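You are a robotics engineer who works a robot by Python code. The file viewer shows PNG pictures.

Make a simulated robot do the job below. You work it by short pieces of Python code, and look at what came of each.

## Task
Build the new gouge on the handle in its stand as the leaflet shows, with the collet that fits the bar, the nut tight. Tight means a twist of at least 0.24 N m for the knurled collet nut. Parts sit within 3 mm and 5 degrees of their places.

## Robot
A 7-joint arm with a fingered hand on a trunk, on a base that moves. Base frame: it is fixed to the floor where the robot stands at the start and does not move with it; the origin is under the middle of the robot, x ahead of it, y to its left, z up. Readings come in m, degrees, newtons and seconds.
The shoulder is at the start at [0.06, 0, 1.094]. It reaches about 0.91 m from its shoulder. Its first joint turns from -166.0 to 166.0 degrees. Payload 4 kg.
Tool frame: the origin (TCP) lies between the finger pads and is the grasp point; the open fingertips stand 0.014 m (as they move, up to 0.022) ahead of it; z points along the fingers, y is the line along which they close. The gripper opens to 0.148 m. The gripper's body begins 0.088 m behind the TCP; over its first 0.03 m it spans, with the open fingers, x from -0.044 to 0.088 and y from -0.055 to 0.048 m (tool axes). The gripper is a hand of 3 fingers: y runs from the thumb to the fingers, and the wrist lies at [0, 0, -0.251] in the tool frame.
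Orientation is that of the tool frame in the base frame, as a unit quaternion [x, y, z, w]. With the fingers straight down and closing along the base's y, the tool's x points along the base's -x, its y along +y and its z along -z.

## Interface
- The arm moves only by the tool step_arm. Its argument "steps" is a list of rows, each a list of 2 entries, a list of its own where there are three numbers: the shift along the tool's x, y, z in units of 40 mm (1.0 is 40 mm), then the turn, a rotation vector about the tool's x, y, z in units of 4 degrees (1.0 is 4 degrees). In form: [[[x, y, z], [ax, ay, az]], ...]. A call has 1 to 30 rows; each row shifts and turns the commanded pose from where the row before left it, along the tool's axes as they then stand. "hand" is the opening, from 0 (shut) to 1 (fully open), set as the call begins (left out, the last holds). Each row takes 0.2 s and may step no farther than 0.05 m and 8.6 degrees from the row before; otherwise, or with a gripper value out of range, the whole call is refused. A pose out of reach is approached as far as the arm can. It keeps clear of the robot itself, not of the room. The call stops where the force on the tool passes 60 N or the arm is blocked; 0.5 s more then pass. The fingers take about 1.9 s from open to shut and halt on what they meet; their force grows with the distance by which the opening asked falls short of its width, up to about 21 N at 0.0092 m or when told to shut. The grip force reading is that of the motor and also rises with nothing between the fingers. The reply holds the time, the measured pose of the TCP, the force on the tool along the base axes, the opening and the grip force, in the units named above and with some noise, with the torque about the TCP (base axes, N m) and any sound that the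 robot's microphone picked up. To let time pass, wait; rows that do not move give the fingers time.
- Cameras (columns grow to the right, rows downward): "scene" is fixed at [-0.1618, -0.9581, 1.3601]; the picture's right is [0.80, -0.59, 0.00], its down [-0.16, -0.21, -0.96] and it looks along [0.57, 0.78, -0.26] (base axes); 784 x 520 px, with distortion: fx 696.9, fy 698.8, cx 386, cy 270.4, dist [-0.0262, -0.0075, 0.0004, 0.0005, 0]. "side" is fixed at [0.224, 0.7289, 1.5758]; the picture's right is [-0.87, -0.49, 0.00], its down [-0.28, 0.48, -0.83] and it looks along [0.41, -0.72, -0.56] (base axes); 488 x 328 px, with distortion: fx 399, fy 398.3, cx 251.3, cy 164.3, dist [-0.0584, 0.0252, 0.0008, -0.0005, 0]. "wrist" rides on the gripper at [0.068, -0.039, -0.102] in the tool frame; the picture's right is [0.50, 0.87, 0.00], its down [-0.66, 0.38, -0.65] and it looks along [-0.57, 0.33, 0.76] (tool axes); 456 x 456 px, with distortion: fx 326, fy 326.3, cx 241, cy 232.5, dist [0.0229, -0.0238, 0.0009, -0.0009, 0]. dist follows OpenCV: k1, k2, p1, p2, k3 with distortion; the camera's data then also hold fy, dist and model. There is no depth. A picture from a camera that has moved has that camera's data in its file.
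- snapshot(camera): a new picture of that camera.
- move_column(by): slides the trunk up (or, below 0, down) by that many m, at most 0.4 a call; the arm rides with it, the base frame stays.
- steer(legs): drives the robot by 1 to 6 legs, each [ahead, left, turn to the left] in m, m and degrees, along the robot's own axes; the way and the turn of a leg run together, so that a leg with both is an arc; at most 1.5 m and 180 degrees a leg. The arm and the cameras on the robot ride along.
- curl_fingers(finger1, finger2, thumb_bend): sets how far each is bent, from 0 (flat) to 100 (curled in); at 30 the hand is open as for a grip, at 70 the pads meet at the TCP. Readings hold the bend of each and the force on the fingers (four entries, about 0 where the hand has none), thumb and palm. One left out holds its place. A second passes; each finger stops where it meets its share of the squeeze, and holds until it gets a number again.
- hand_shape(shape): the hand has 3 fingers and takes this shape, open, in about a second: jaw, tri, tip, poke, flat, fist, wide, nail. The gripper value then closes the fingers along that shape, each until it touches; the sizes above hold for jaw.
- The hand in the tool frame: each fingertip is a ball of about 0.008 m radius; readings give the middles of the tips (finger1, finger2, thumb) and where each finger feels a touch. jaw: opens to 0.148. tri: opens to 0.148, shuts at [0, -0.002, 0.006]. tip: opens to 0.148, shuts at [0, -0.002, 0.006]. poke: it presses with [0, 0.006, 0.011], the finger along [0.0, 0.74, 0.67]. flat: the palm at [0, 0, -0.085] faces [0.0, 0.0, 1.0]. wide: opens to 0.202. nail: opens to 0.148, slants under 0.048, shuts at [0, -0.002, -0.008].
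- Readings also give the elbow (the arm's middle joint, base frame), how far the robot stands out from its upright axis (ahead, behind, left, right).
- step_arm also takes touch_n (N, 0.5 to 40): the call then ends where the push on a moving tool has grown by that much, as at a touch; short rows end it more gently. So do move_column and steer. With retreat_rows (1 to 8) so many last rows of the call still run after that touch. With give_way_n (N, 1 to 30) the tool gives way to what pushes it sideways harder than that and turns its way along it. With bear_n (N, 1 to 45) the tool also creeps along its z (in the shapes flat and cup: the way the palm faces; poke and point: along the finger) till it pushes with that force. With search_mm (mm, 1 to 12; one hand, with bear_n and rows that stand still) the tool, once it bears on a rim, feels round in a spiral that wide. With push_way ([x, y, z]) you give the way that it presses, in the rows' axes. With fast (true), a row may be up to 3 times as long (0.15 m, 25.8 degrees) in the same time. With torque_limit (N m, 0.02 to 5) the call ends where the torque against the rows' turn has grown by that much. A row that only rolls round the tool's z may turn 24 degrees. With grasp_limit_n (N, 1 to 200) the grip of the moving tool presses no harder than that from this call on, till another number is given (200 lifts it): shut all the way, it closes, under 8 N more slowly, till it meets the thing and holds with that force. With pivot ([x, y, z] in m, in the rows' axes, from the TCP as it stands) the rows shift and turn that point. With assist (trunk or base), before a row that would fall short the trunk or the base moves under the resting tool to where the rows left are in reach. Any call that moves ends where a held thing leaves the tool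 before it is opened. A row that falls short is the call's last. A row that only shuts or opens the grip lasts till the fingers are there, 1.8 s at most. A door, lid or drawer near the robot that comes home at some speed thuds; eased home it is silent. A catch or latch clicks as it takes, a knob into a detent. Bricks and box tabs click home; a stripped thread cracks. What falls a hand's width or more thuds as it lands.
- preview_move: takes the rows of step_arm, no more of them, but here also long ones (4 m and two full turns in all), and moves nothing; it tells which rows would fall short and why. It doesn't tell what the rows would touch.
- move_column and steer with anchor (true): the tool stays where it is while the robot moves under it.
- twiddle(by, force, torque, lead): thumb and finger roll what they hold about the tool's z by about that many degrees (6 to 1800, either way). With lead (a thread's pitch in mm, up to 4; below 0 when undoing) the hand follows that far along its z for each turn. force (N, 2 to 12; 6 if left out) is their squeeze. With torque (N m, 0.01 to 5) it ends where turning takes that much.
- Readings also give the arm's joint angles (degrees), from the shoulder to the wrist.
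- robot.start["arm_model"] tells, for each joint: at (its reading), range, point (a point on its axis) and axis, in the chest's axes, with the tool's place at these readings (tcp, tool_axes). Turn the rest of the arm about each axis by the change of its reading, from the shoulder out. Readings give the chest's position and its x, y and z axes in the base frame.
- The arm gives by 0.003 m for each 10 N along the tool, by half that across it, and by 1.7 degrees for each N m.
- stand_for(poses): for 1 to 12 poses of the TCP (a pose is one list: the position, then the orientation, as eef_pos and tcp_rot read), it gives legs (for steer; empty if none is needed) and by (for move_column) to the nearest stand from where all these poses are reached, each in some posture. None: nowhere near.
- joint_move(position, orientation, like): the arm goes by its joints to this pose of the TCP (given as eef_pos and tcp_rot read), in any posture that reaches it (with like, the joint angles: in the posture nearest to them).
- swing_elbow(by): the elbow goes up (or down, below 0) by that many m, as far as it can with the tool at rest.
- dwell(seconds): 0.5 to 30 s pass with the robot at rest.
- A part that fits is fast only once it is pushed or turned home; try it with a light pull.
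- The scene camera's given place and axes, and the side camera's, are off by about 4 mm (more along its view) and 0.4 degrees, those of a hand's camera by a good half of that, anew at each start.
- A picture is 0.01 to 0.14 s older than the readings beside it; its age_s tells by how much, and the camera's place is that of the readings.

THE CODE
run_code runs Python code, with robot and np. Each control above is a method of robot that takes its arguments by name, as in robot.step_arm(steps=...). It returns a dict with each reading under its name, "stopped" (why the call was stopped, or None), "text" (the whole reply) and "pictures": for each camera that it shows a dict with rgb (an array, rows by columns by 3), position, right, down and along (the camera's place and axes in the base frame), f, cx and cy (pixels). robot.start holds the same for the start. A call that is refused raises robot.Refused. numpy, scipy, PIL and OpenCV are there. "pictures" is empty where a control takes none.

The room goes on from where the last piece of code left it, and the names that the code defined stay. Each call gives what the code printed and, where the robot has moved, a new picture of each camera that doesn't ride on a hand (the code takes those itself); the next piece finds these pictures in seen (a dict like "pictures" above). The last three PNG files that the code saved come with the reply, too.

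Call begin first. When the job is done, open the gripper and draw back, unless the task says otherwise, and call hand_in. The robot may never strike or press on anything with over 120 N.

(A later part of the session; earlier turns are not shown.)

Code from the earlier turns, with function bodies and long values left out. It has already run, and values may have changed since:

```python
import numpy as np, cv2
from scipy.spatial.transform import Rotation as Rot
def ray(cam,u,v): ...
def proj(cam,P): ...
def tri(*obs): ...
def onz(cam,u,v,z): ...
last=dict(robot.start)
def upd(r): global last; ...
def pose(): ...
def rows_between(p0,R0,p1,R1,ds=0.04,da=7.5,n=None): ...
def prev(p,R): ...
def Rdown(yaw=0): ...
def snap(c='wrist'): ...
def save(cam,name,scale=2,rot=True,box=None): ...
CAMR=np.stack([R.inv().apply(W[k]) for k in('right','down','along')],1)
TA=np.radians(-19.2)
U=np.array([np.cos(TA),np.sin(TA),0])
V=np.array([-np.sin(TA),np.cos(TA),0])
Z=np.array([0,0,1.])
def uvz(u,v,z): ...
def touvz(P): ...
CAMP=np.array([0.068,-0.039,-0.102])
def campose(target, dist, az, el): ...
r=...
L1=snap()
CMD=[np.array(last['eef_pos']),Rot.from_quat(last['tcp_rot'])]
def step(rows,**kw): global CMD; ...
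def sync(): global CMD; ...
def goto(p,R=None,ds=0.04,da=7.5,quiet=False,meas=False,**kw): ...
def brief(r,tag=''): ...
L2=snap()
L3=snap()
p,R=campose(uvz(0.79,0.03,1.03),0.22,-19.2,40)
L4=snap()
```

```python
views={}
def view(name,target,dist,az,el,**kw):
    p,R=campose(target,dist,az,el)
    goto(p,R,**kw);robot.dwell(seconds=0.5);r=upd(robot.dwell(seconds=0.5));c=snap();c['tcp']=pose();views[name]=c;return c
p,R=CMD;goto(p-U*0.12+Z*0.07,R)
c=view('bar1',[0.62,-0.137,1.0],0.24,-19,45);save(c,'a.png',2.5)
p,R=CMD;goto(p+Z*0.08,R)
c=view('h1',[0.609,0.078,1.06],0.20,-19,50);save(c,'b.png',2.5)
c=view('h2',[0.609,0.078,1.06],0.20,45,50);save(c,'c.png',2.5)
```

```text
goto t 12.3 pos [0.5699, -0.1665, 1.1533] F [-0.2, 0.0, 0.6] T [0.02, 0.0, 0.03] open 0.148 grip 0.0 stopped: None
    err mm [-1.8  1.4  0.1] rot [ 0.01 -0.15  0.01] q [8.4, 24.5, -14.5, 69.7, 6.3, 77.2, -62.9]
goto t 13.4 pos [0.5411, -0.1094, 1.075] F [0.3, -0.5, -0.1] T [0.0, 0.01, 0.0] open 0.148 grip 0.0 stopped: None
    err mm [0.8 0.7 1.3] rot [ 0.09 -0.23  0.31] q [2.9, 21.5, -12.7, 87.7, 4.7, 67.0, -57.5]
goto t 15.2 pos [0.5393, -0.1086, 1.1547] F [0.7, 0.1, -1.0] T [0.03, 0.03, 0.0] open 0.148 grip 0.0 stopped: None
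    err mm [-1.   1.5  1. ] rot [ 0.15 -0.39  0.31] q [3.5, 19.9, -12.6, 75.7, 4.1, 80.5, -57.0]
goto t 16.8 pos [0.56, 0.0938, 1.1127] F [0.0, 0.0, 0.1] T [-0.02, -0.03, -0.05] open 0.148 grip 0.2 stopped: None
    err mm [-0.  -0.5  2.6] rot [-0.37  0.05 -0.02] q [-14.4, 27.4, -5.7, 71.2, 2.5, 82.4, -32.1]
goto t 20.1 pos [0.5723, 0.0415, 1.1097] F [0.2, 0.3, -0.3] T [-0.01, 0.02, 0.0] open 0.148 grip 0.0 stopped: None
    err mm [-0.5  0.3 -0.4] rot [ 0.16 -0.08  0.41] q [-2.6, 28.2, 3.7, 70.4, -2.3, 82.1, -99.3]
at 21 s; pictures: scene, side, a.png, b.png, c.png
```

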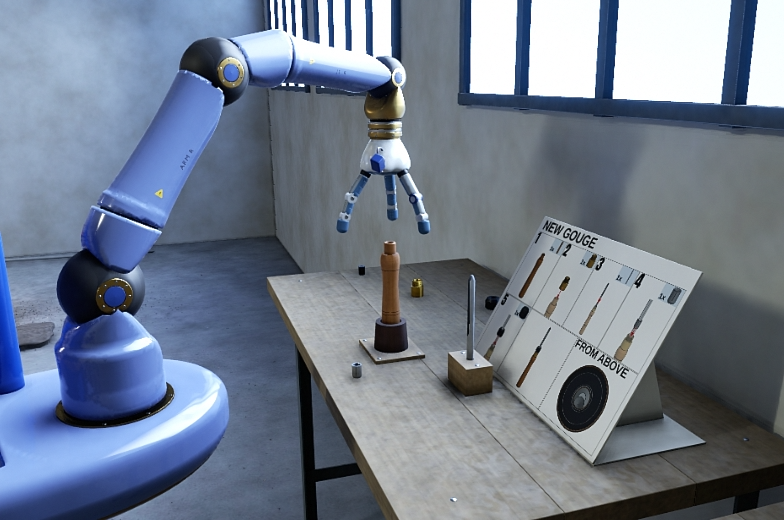

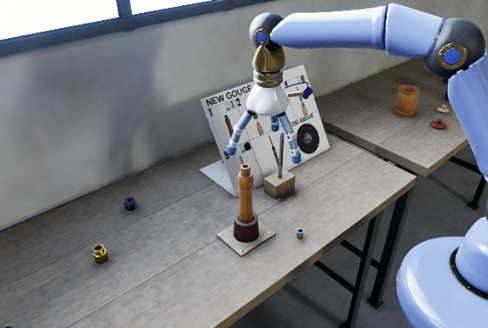

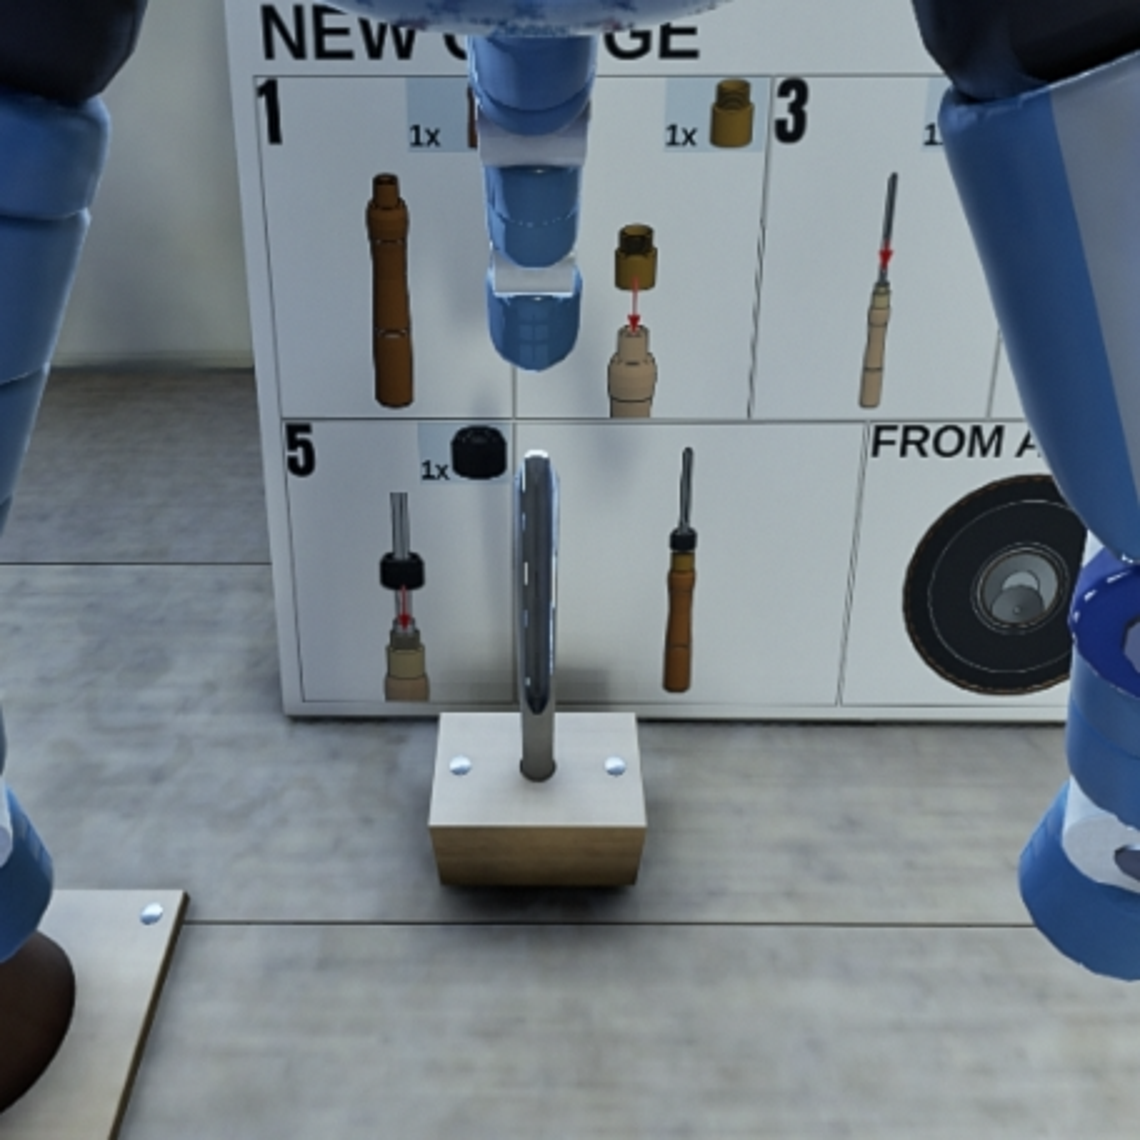

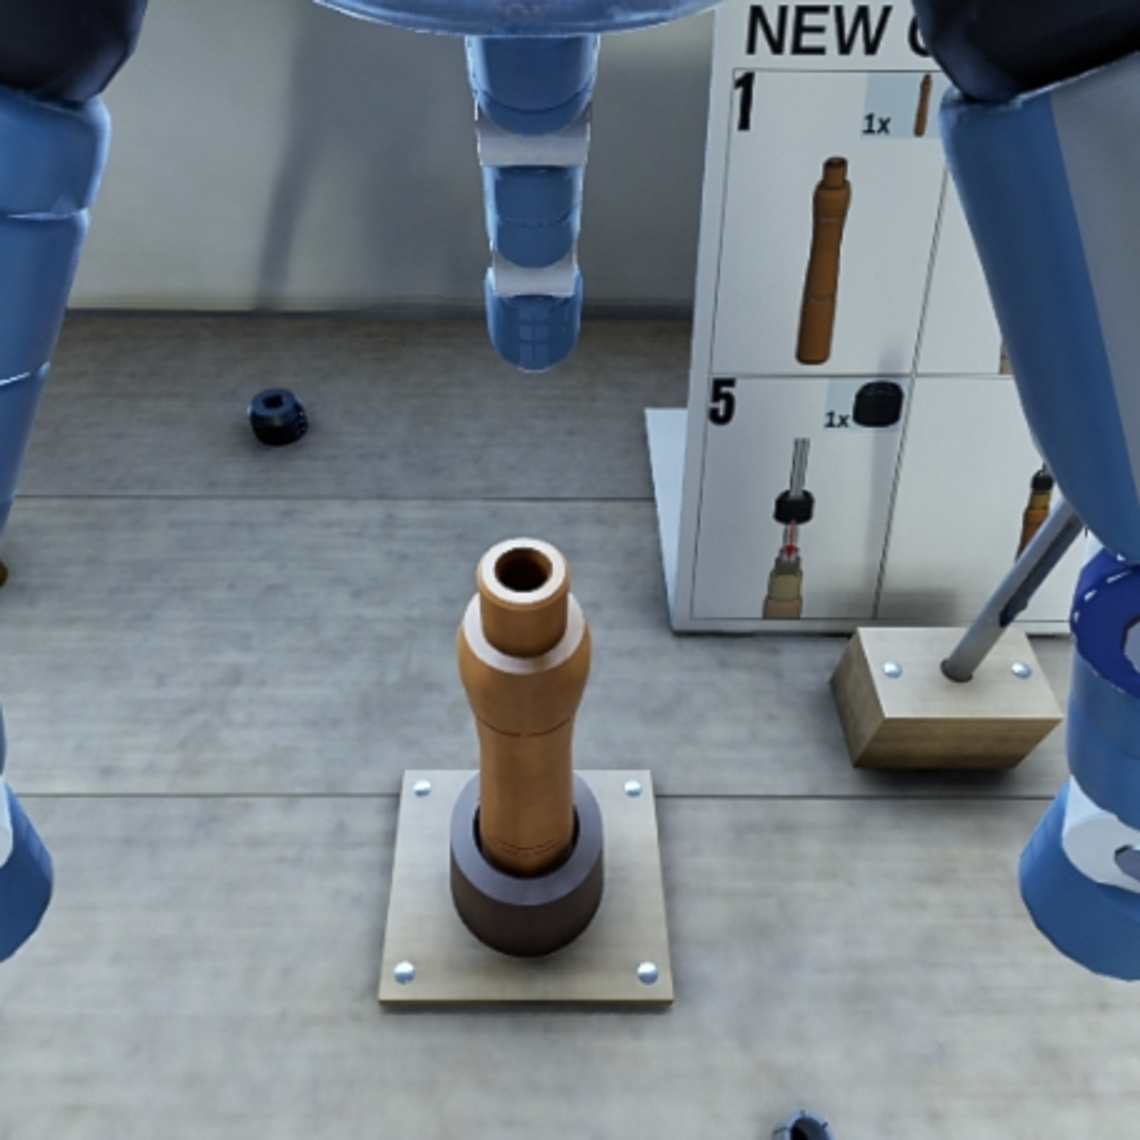

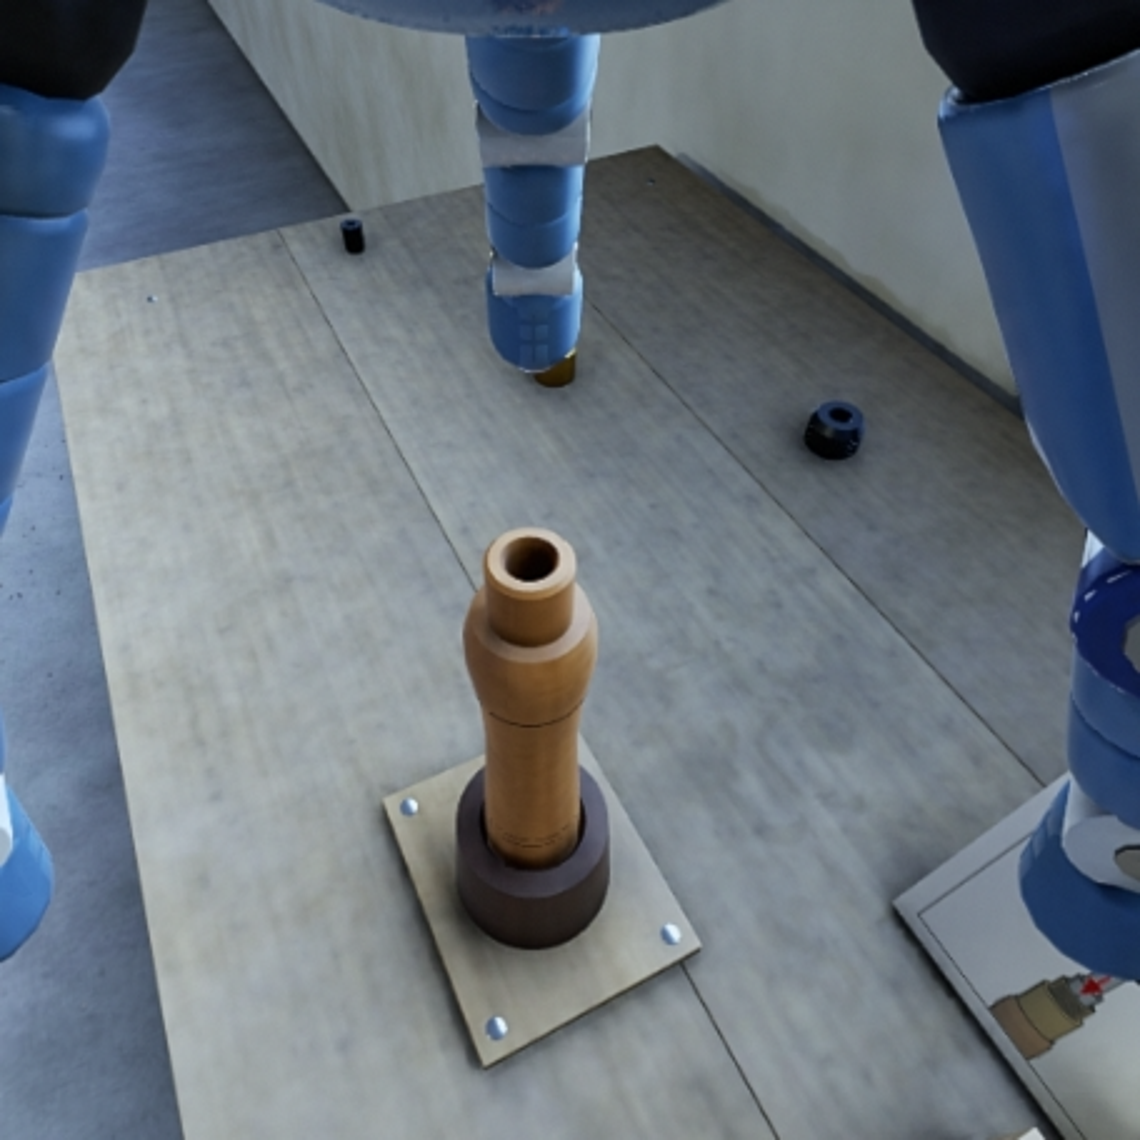

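```python
c=view('h3',[0.609,0.078,1.06],0.20,100,50);save(c,'a.png',2.5)
c=view('h4',[0.609,0.078,1.06],0.18,10,50,quiet=True)
c=view('h5',[0.609,0.078,1.06],0.20,-85,50);save(c,'b.png',2.5)
c=view('h6',[0.609,0.078,1.06],0.18,-160,50);save(c,'c.png',2.5)
```

```text
goto t 23.1 pos [0.6186, 0.0288, 1.1112] F [0.1, -0.1, 0.0] T [0.02, -0.03, 0.01] open 0.148 grip 0.0 stopped: None
    err mm [0.2 1.6 1.1] rot [0.01 0.16 0.22] q [3.7, 37.9, 13.9, 55.0, -9.3, 87.9, -152.5]
goto t 30.9 pos [0.6023, 0.1311, 1.1101] F [-0.3, 0.1, -0.6] T [-0.03, 0.02, 0.0] open 0.148 grip 0.0 stopped: None
    err mm [-1.7  1.7 -0. ] rot [-0.31  0.1  -0.05] q [-22.3, 38.6, -18.5, 54.8, 11.9, 88.4, 32.4]
goto t 34.2 pos [0.6458, 0.0916, 1.0953] F [-0.1, -0.1, -0.6] T [0.02, -0.01, 0.0] open 0.148 grip 0.1 stopped: None
    err mm [ 0.5 -0.1  0.5] rot [-0.09  0.34  0.03] q [-20.0, 48.3, -29.9, 42.2, 22.2, 92.9, 100.4]
at 35 s; pictures: scene, side, a.png, b.png, c.png
```

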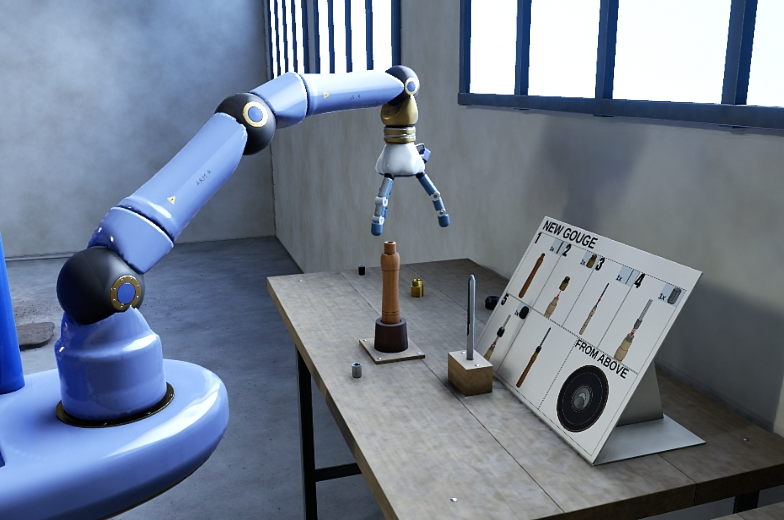

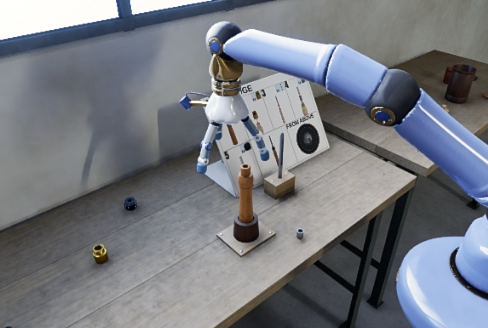

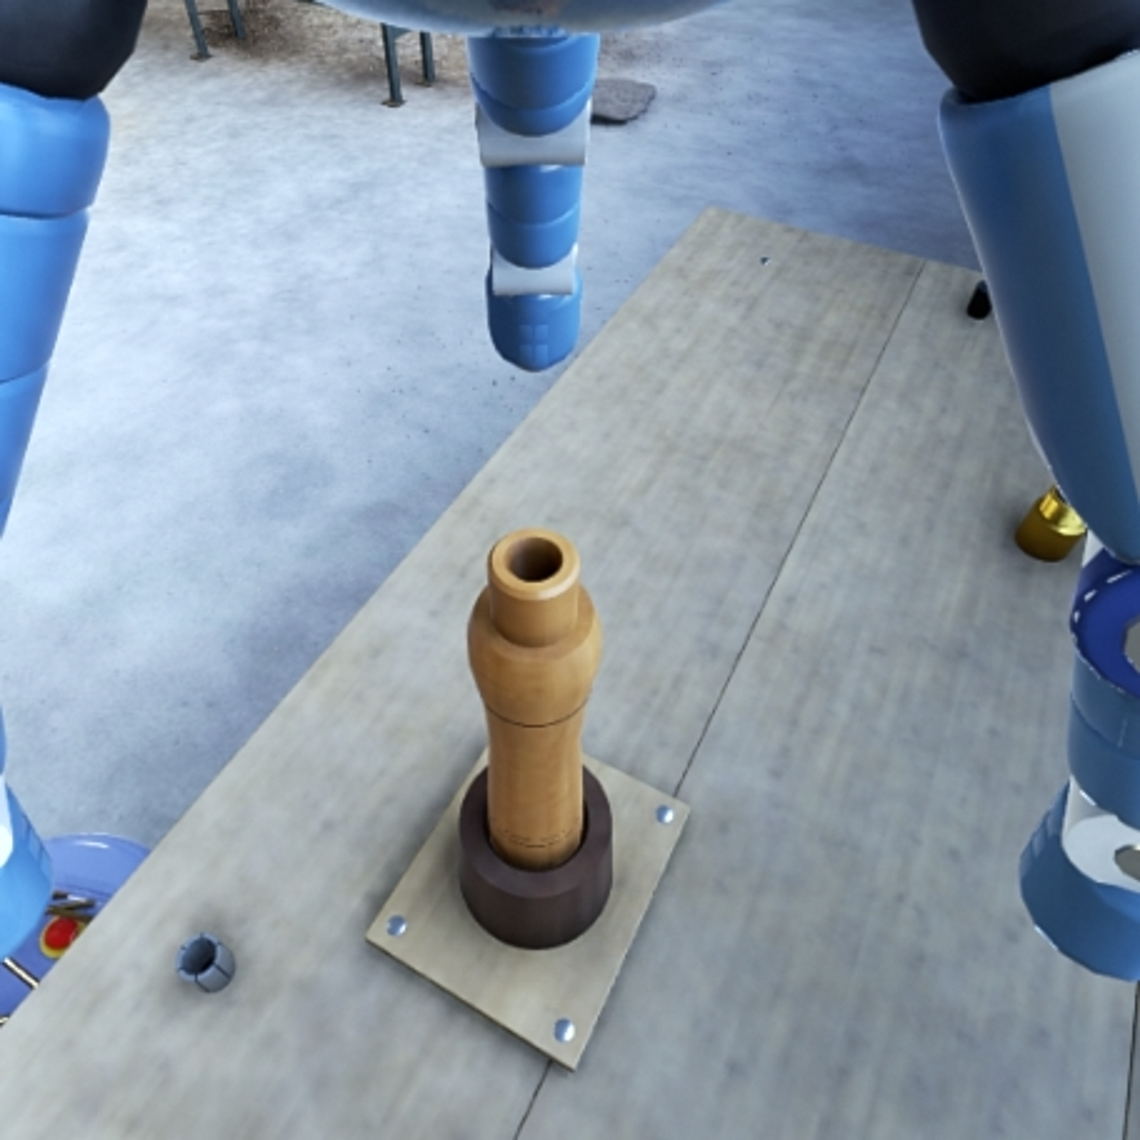

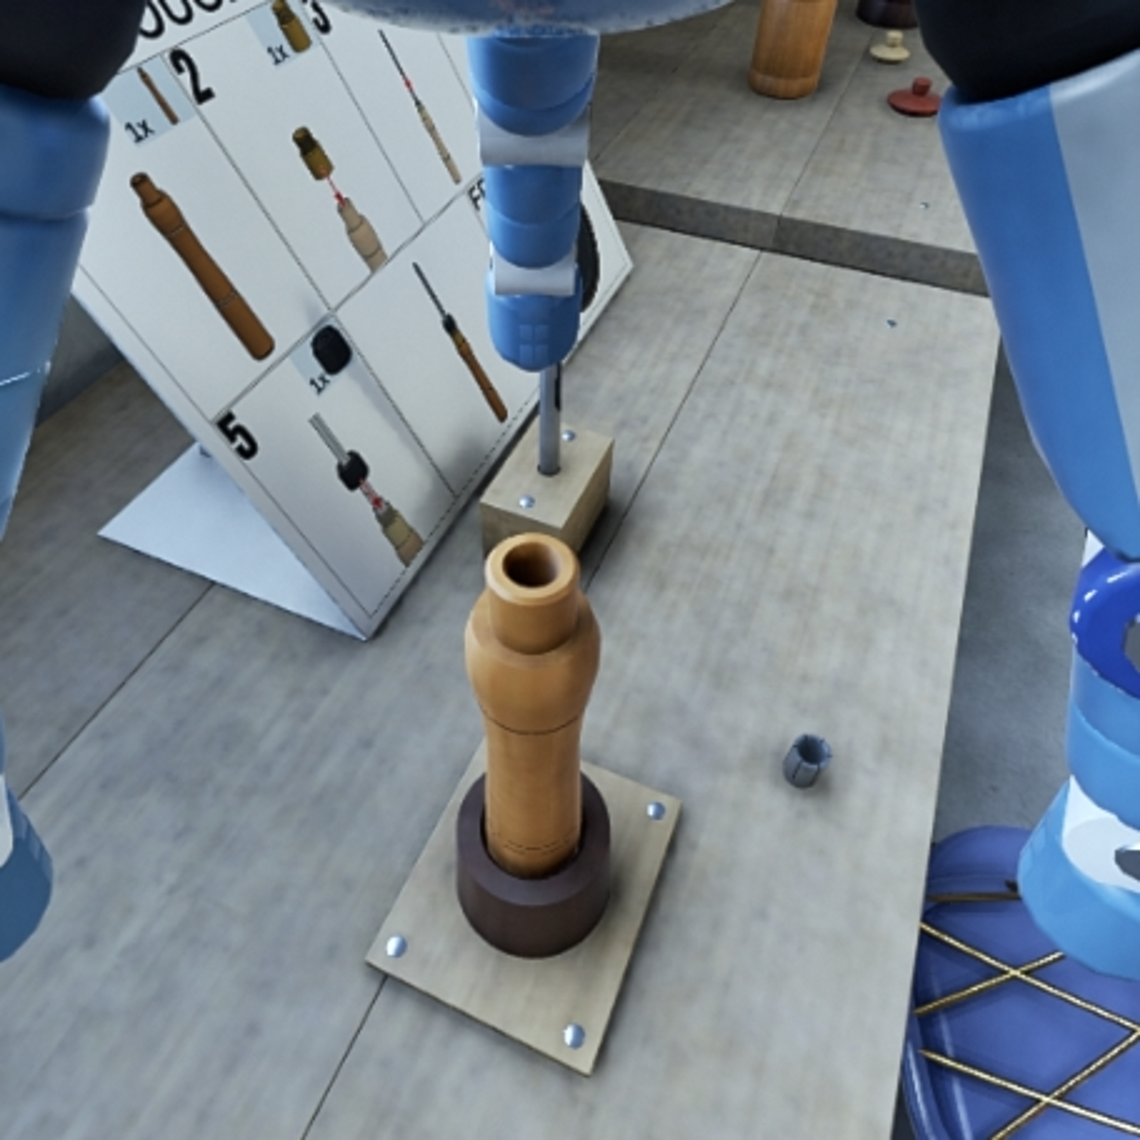

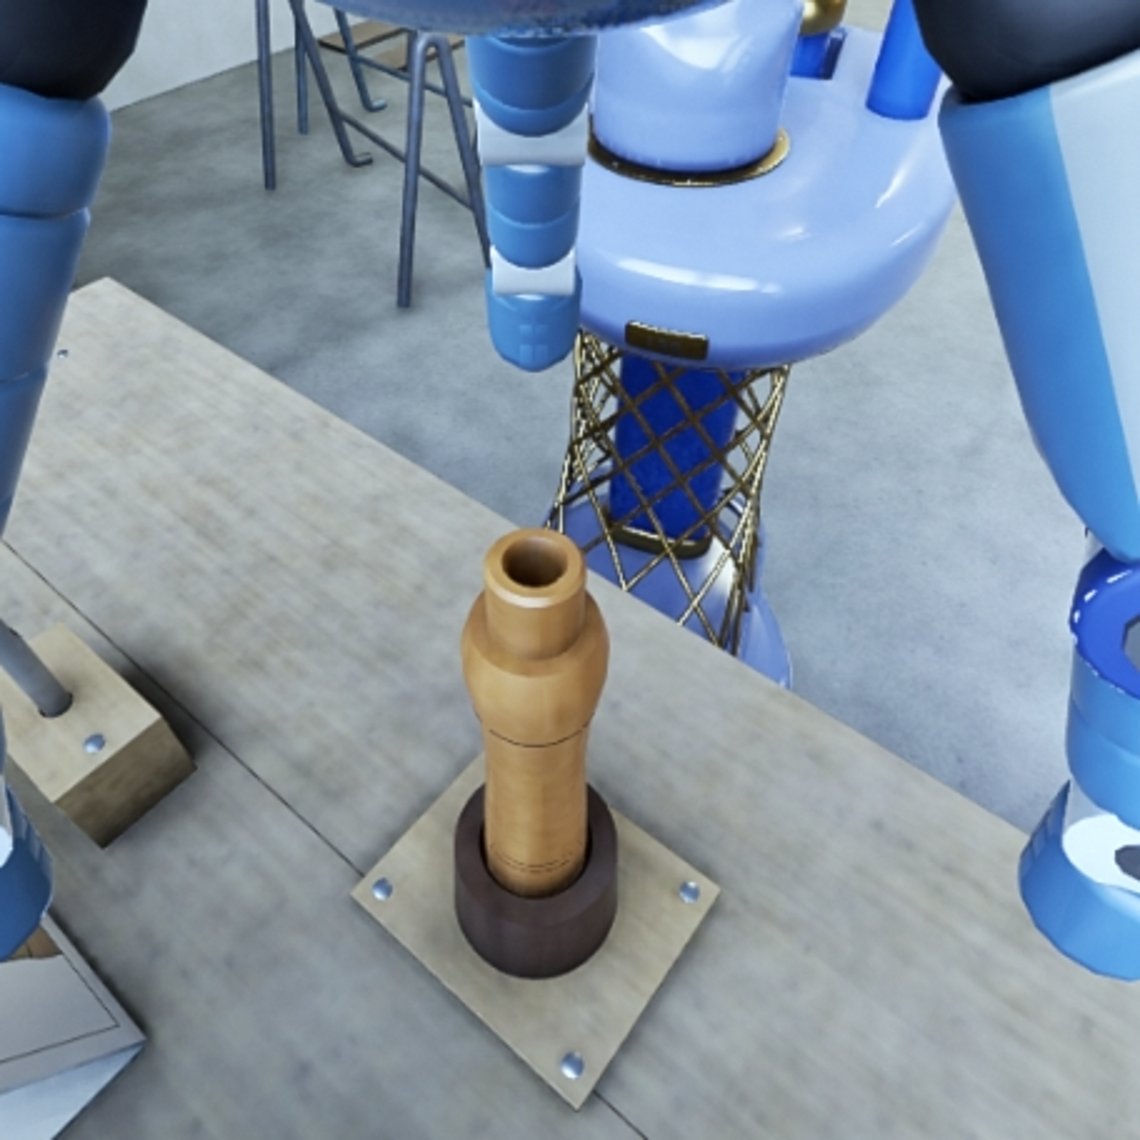

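```python
from scipy.optimize import least_squares
def raw(X,Y,s=2.5): return (456-X/s-0.5,456-Y/s-0.5)
obs={'h1':dict(A=(404,971),B=(647,971),C=(422,788),D=(633,788),H=(523,569),E=(892,668),F=(1021,669),N=(273,400)),
'h2':dict(A=(409,806),B=(497,1027),D=(671,934),H=(531,558.5),N=(840,414)),
'h3':dict(B=(397,926),D=(564,1029),C=(665,815),H=(534,559.5),K=(200,955)),
'h5':dict(C=(396,945),A=(574,1035),B=(655,810),H=(533,564),E=(527,502),F=(569,436),K=(811,750)),
'h6':dict(D=(381,888),C=(572,1065),A=(689,891),H=(535,562),E=(94,743)),
'bar1':dict(E=(460,766),F=(616,766),D=(151,913))}
def fix(cam,x):
    Rc=np.stack([cam['right'],cam['down'],cam['along']],1)
    Rc=Rot.from_matrix(Rc).as_matrix()
    c=dict(cam);c['position']=cam['position']+Rc@x[:3]
    R2=Rc@Rot.from_rotvec(x[3:6]).as_matrix();c['right'],c['down'],c['along']=R2.T
    return c
names=sorted({k for o in obs.values() for k in o})
P0=[tri(*[(views[v],*raw(*o[n])) for v,o in obs.items() if n in o]) for n in names]
for n,q in zip(names,P0):print(n,q)
def res(x):
    r=[]
    for v,o in obs.items():
        c=fix(views[v],x)
        for n,uv in o.items():
            i=names.index(n);r+=list(proj(c,x[6+3*i:9+3*i])[0]-raw(*uv))
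    return np.r_[r,x[:3]/0.003*0.3,x[3:6]/0.005*0.3]
x0=np.r_[np.zeros(6),np.concatenate([q[0] for q in P0])]
print('rms0',np.sqrt(np.mean(res(x0)**2)))
s=least_squares(res,x0,x_scale=0.001);print('rms',np.sqrt(np.mean(s.fun**2)),s.x[:3]*1000,np.degrees(s.x[3:6]))
cov=np.linalg.inv(s.jac.T@s.jac)*np.mean(s.fun**2);print('sd',np.sqrt(np.diag(cov))[:6]*1000)
PT={n:s.x[6+3*i:9+3*i] for i,n in enumerate(names)}
for n in names:print(n,PT[n].round(4),touvz(PT[n]).round(4))
XC=s.x[:6]
print('cam in tool',[ (views[v]['tcp'][1].inv().apply(fix(views[v],XC)['position']-views[v]['tcp'][0])*1000).round(1) for v in obs])
print(s.fun.round(1))
print(last['tcp_rot'])
```

```text
A (array([0.5854, 0.1405, 0.8428]), [0.0011, 0.0003, 0.0011, 0.0008])
B (array([0.5529, 0.0444, 0.8413]), [0.0012, 0.0001, 0.0006, 0.0009])
C (array([0.6622, 0.1142, 0.8417]), [0.0012, 0.0008, 0.001, 0.0009])
D (array([0.6287, 0.0187, 0.8459]), [0.0017, 0.0017, 0.0009, 0.0008, 0.0028])
E (array([ 0.6278, -0.1074,  0.8876]), [0.0024, 0.0014, 0.0007, 0.0014])
F (array([ 0.6079, -0.1646,  0.8874]), [0.0023, 0.0016, 0.0008])
H (array([0.6072, 0.0796, 1.0583]), [0.0005, 0.0005, 0.0005, 0.0008, 0.0003])
K (array([0.4816, 0.0164, 0.8584]), [0.0002, 0.0002])
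N (array([0.9536, 0.1425, 0.8617]), [0.0012, 0.0012])
rms0 0.8086366513444788
rms 0.4890680451269828 [ 0.03613086 -0.07056697 -2.8294293 ] [-0.78500683 -0.05189184  0.30328264]
sd [0.4507221  3.2480639  3.57688137 3.53778941 2.09055236 2.36754014]
A [0.5864 0.1394 0.8551] [0.5079 0.3245 0.8551]
B [0.554  0.0456 0.8541] [0.5082 0.2252 0.8541]
C [0.6611 0.1132 0.8549] [0.5871 0.3243 0.8549]
D [0.6282 0.0192 0.8564] [0.5869 0.2248 0.8564]
E [ 0.6267 -0.1062  0.8966] [0.6268 0.1058 0.8966]
F [ 0.6071 -0.163   0.8965] [0.627  0.0457 0.8965]
H [0.6073 0.0796 1.0624] [0.5473 0.2749 1.0624]
K [0.4841 0.0182 0.8703] [0.4512 0.1763 0.8703]
N [0.9464 0.1398 0.8772] [0.8478 0.4433 0.8772]
cam in tool [array([  70.6,  -41.8, -103.3]), array([  71.3,  -40.1, -106. ]), array([  71.1,  -38.2, -102.9]), array([  69.5,  -39.8, -102.9]), array([  67. ,  -41.3, -102.8]), array([  71.7,  -40.4, -103.6])]
[ 1.   0.1  0.7 -0.3  0.7  0.2  0.5  0.4  1.1  0.1  0.8 -0.5  0.5 -0.2
  0.1  0.3 -0.2 -0.3 -0.1  0.2  0.3  0.3  0.5 -0.8  0.1 -0.3 -0.3 -0.5
  0.2 -0.6  0.2  0.  -0.7 -0.1 -0.4 -0.1 -1.2  0.7 -1.   1.  -0.8  0.5
 -0.6  0.9 -0.7  0.3 -0.5  0.2 -0.5  0.1  0.2  0.2 -0.1 -0.8 -0.3 -0.8
  0.3 -0.1  0.3  0.  -0.1  0.3 -0.2  0.3  0.2 -0.3  0.  -0.  -0.3 -0.8
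 -0.1  0.3]
[0.996, -0.086, 0.004, -0.003]
at 35 s; pictures: none, as the robot has not moved
```

```python
for v in views:
    c=views[v];p,R=c['tcp']
    Rc=np.stack([c['right'],c['down'],c['along']],1)
    print(v,(R.inv().apply(c['position']-p)*1000).round(1),np.degrees((Rot.from_matrix(CAMR).inv()*R.inv()*Rot.from_matrix(Rc)).as_rotvec()).round(2), 'base diff',((c['position']-p-R.apply(CAMP))*1000).round(1))
def fromtcp(c):
    p,R=c['tcp'];d=dict(c);d['position']=p+R.apply(CAMP);M=R.as_matrix()@CAMR;d['right'],d['down'],d['along']=M.T;return d
def res2(x):
    r=[]
    for v,o in obs.items():
        c=fix(fromtcp(views[v]),x)
        for n,uv in o.items():
            i=names.index(n);r+=list(proj(c,x[6+3*i:9+3*i])[0]-raw(*uv))
    return np.r_[r,x[:3]/0.003*0.3,x[3:6]/0.005*0.3]
s2=least_squares(res2,x0,x_scale=0.001);print('rms',np.sqrt(np.mean(s2.fun**2)),s2.x[:3]*1000,np.degrees(s2.x[3:6]))
print(s2.x[6:].reshape(-1,3).round(4))
for i in range(4):
    r=upd(robot.dwell(seconds=1.5));c=snap();print(r['eef_pos'],r['tcp_rot'],c['position'],c['along'],r['chest position'],r['robot x, y, heading'])
```

```text
bar1 [  70.   -39.5 -101.5] [ 0.11 -0.06  0.02] base diff [-1.6  1.2 -0.6]
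h1 [  68.9  -40.9 -101.2] [-0.   -0.32 -0.05] base diff [-2.  -0.6 -0.8]
h2 [  69.6  -39.2 -103.9] [ 0.15 -0.18 -0.13] base diff [-1.5 -0.6  1.9]
h3 [  69.5  -37.3 -100.9] [ 0.04 -0.12 -0.26] base diff [-2.1 -0.8 -1.1]
h4 [  68.7  -39.5 -101.2] [ 0.   -0.18 -0.1 ] base diff [-0.9 -0.2 -0.8]
h5 [  67.8  -38.8 -100.8] [-0.04 -0.11 -0.06] base diff [ 0.1 -0.2 -1.2]
h6 [  65.3  -40.3 -100.7] [-0.07 -0.03 -0.17] base diff [-2.4  1.8 -1.3]
rms 0.7191889736289651 [-1.36556954 -7.00823386  4.6482309 ] [-0.49315004  0.14389308 -0.21611811]
[[ 0.5867  0.1406  0.8384]
 [ 0.5548  0.0455  0.839 ]
 [ 0.6633  0.1145  0.8379]
 [ 0.631   0.0192  0.8401]
 [ 0.6306 -0.1085  0.8815]
 [ 0.6111 -0.1657  0.8812]
 [ 0.6086  0.0796  1.0508]
 [ 0.4835  0.0173  0.8551]
 [ 0.9564  0.1464  0.8569]]
[0.6456, 0.0918, 1.0954] [0.996, -0.086, 0.004, -0.003] [0.7161 0.1198 1.1969] [-0.6075 -0.2227 -0.7625] [0.0007, -0.0003, 1.0928] [-0.0012, 0.0014, -0.0]
[0.6456, 0.0918, 1.0954] [0.996, -0.086, 0.004, -0.003] [0.716  0.1198 1.1969] [-0.6075 -0.2227 -0.7625] [0.0007, -0.0003, 1.0928] [-0.0012, 0.0014, -0.0]
[0.6456, 0.0918, 1.0954] [0.996, -0.086, 0.004, -0.003] [0.716  0.1198 1.1969] [-0.6075 -0.2227 -0.7625] [0.0007, -0.0003, 1.0928] [-0.0012, 0.0014, -0.0]
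[0.6456, 0.0918, 1.0954] [0.996, -0.086, 0.004, -0.003] [0.716  0.1198 1.1969] [-0.6075 -0.2227 -0.7625] [0.0007, -0.0003, 1.0928] [-0.0012, 0.0014, -0.0]
at 41 s; pictures: scene, side
```

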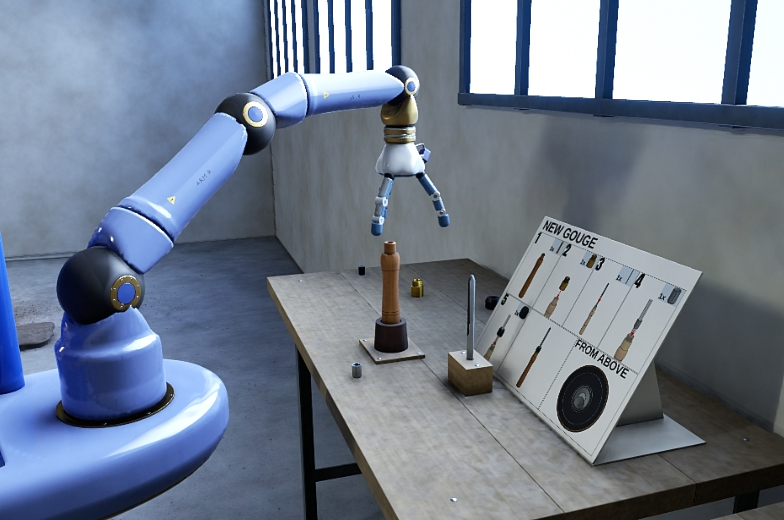

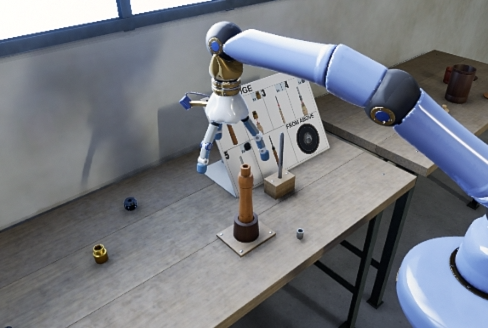

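```python
Hn=[0.609,0.078,1.06]
cm={'bar1':campose([0.62,-0.137,1.0],0.24,-19,45),'h1':campose(Hn,0.2,-19,50),'h2':campose(Hn,0.2,45,50),'h3':campose(Hn,0.2,100,50),'h4':campose(Hn,0.18,10,50),'h5':campose(Hn,0.2,-85,50),'h6':campose(Hn,0.18,-160,50)}
for v in cm:
    c=views[v];p,R=cm[v];c['cmd']=cm[v]
    Rc=np.stack([c['right'],c['down'],c['along']],1)
    print(v,((c['position']-p-R.apply(CAMP))*1000).round(1),np.degrees((Rot.from_matrix(Rc)*Rot.from_matrix(CAMR).inv()*R.inv()).as_rotvec()).round(2))
def res3(x):
    r=[]
    for v,o in obs.items():
        d=dict(views[v]);d['tcp']=d['cmd']
        c=fix(fromtcp(d),x)
        for n,uv in o.items():
            i=names.index(n);r+=list(proj(c,x[6+3*i:9+3*i])[0]-raw(*uv))
    return np.r_[r,x[:3]/0.003*0.3,x[3:6]/0.005*0.3]
s3=least_squares(res3,x0,x_scale=0.001);print('rms',np.sqrt(np.mean(s3.fun**2)),s3.x[:3]*1000,np.degrees(s3.x[3:6]))
print(s3.x[6:].reshape(-1,3).round(4))
def view(name,target,dist,az,el,**kw):
    p,R=campose(target,dist,az,el)
    goto(p,R,**kw);return shot(name)
def shot(name):
    upd(robot.dwell(seconds=0.5));c=snap();c['tcp']=pose();c['cmd']=tuple(CMD);c['q']=last['joint angles'];views[name]=c;return c
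c=view('h7',Hn,0.2,-85,50,quiet=True)
c=view('h8',Hn,0.22,-19,32);save(c,'a.png',2.5)
p,R=campose([0.483,0.017,0.86],0.2,-19,60);print(p,touvz(p));prev(p,R)
```

```text
bar1 [-1.2  0.9  0.7] [ 0.1  -0.12  0.25]
h1 [-2.  -1.   1.4] [-0.53  0.09  0.07]
h2 [-1.8 -0.8  1.3] [-0.11 -0.14  0.28]
h3 [-1.8  0.7  0.1] [ 0.02 -0.1   0.02]
h4 [-2.5 -0.1  0.4] [-0.16 -0.18 -0.06]
h5 [-1.8  1.8 -1.4] [-0.3   0.12  0.08]
h6 [-1.7  2.2 -1. ] [-0.    0.33  0.26]
rms 0.6619186883634715 [-0.56824853 -3.05834117  0.36271958] [-0.37633465 -0.1528169   0.0138393 ]
[[ 0.5876  0.1411  0.8409]
 [ 0.5549  0.0452  0.8389]
 [ 0.6644  0.1142  0.8397]
 [ 0.6313  0.0183  0.8403]
 [ 0.6292 -0.1098  0.8829]
 [ 0.6096 -0.168   0.8812]
 [ 0.6089  0.0792  1.0554]
 [ 0.4831  0.0163  0.8566]
 [ 0.9692  0.1446  0.8512]]
goto t 46.5 pos [0.5318, 0.1052, 1.102] F [-0.6, -0.1, 0.4] T [-0.01, -0.02, 0.01] open 0.148 grip 0.0 stopped: None
    err mm [ 0.1  1.1 -0.3] rot [-0.29 -0.26  0.13] q [-27.8, 12.1, -11.4, 97.9, -9.6, 56.6, -19.9]
[0.44300346 0.03025678 0.91831284] [0.40841155 0.17426285 0.91831284]
every row is in reach
fingertips at the last pose, as now bent (base frame): [[0.426, 0.111, 0.921], [0.517, 0.005, 0.898], [0.379, -0.023, 0.921]]
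at 47 s; pictures: scene, side, a.png
```

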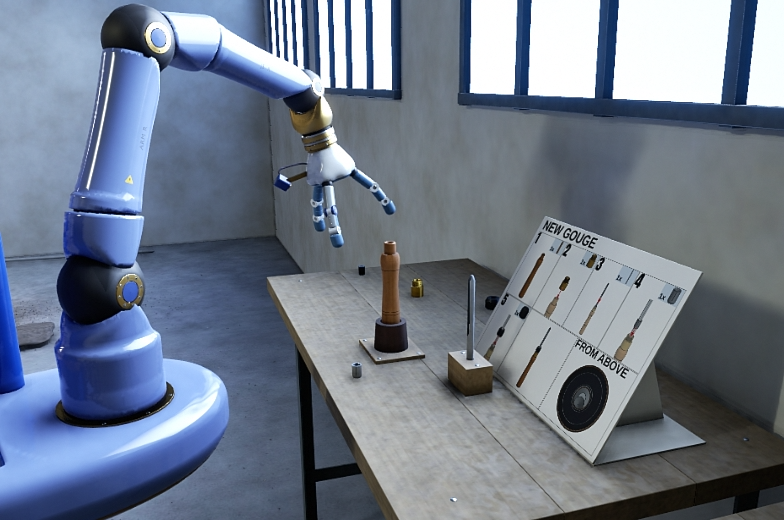

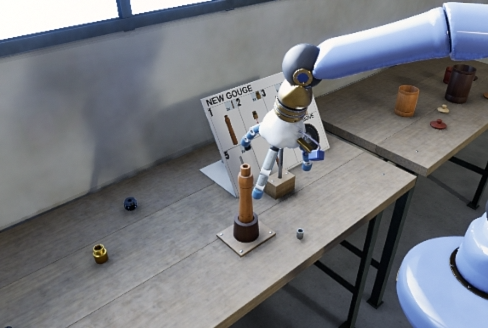

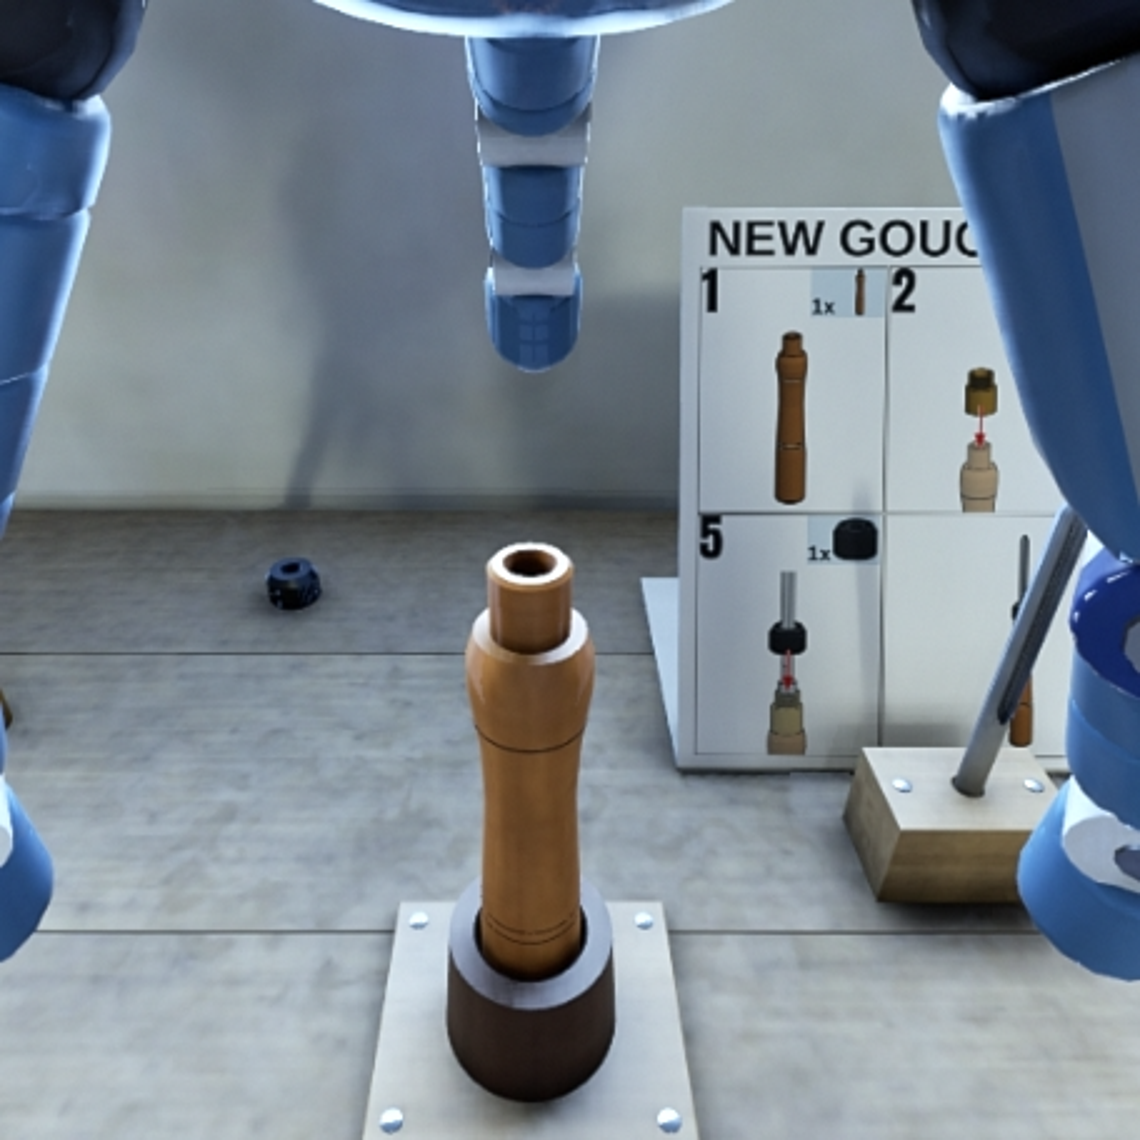

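```python
K0=[0.483,0.017,0.858]
p,R=campose(K0,0.17,-19,55)
goto([p[0],p[1],1.10],R,quiet=True)
c=view('k1',K0,0.17,-19,55);save(c,'a.png',2.5)
def zoom(c,P,name,h=40,s=12,rot=True):
    u,v=proj(c,P)[0];u=int(round(u));v=int(round(v))
    save(c,name,s,rot,(u-h,v-h,u+h,v+h));return u-h,v-h,u+h,v+h
print(zoom(c,K0,'b.png'))
print(zoom(views['bar1'],[0.618,-0.136,0.97],'c.png',h=90,s=6))
```

```text
goto t 49.9 pos [0.4538, 0.0285, 0.8897] F [0.7, -0.5, 0.3] T [0.0, -0.02, -0.03] open 0.148 grip 0.3 stopped: None
    err mm [-0.8  2.2  1.9] rot [-0.22  0.06  0.04] q [-14.1, 29.1, -13.4, 113.9, 11.9, 43.9, -48.0]
(197, 195, 277, 275)
(149, 114, 329, 294)
at 50 s; pictures: scene, side, a.png, b.png, c.png
```

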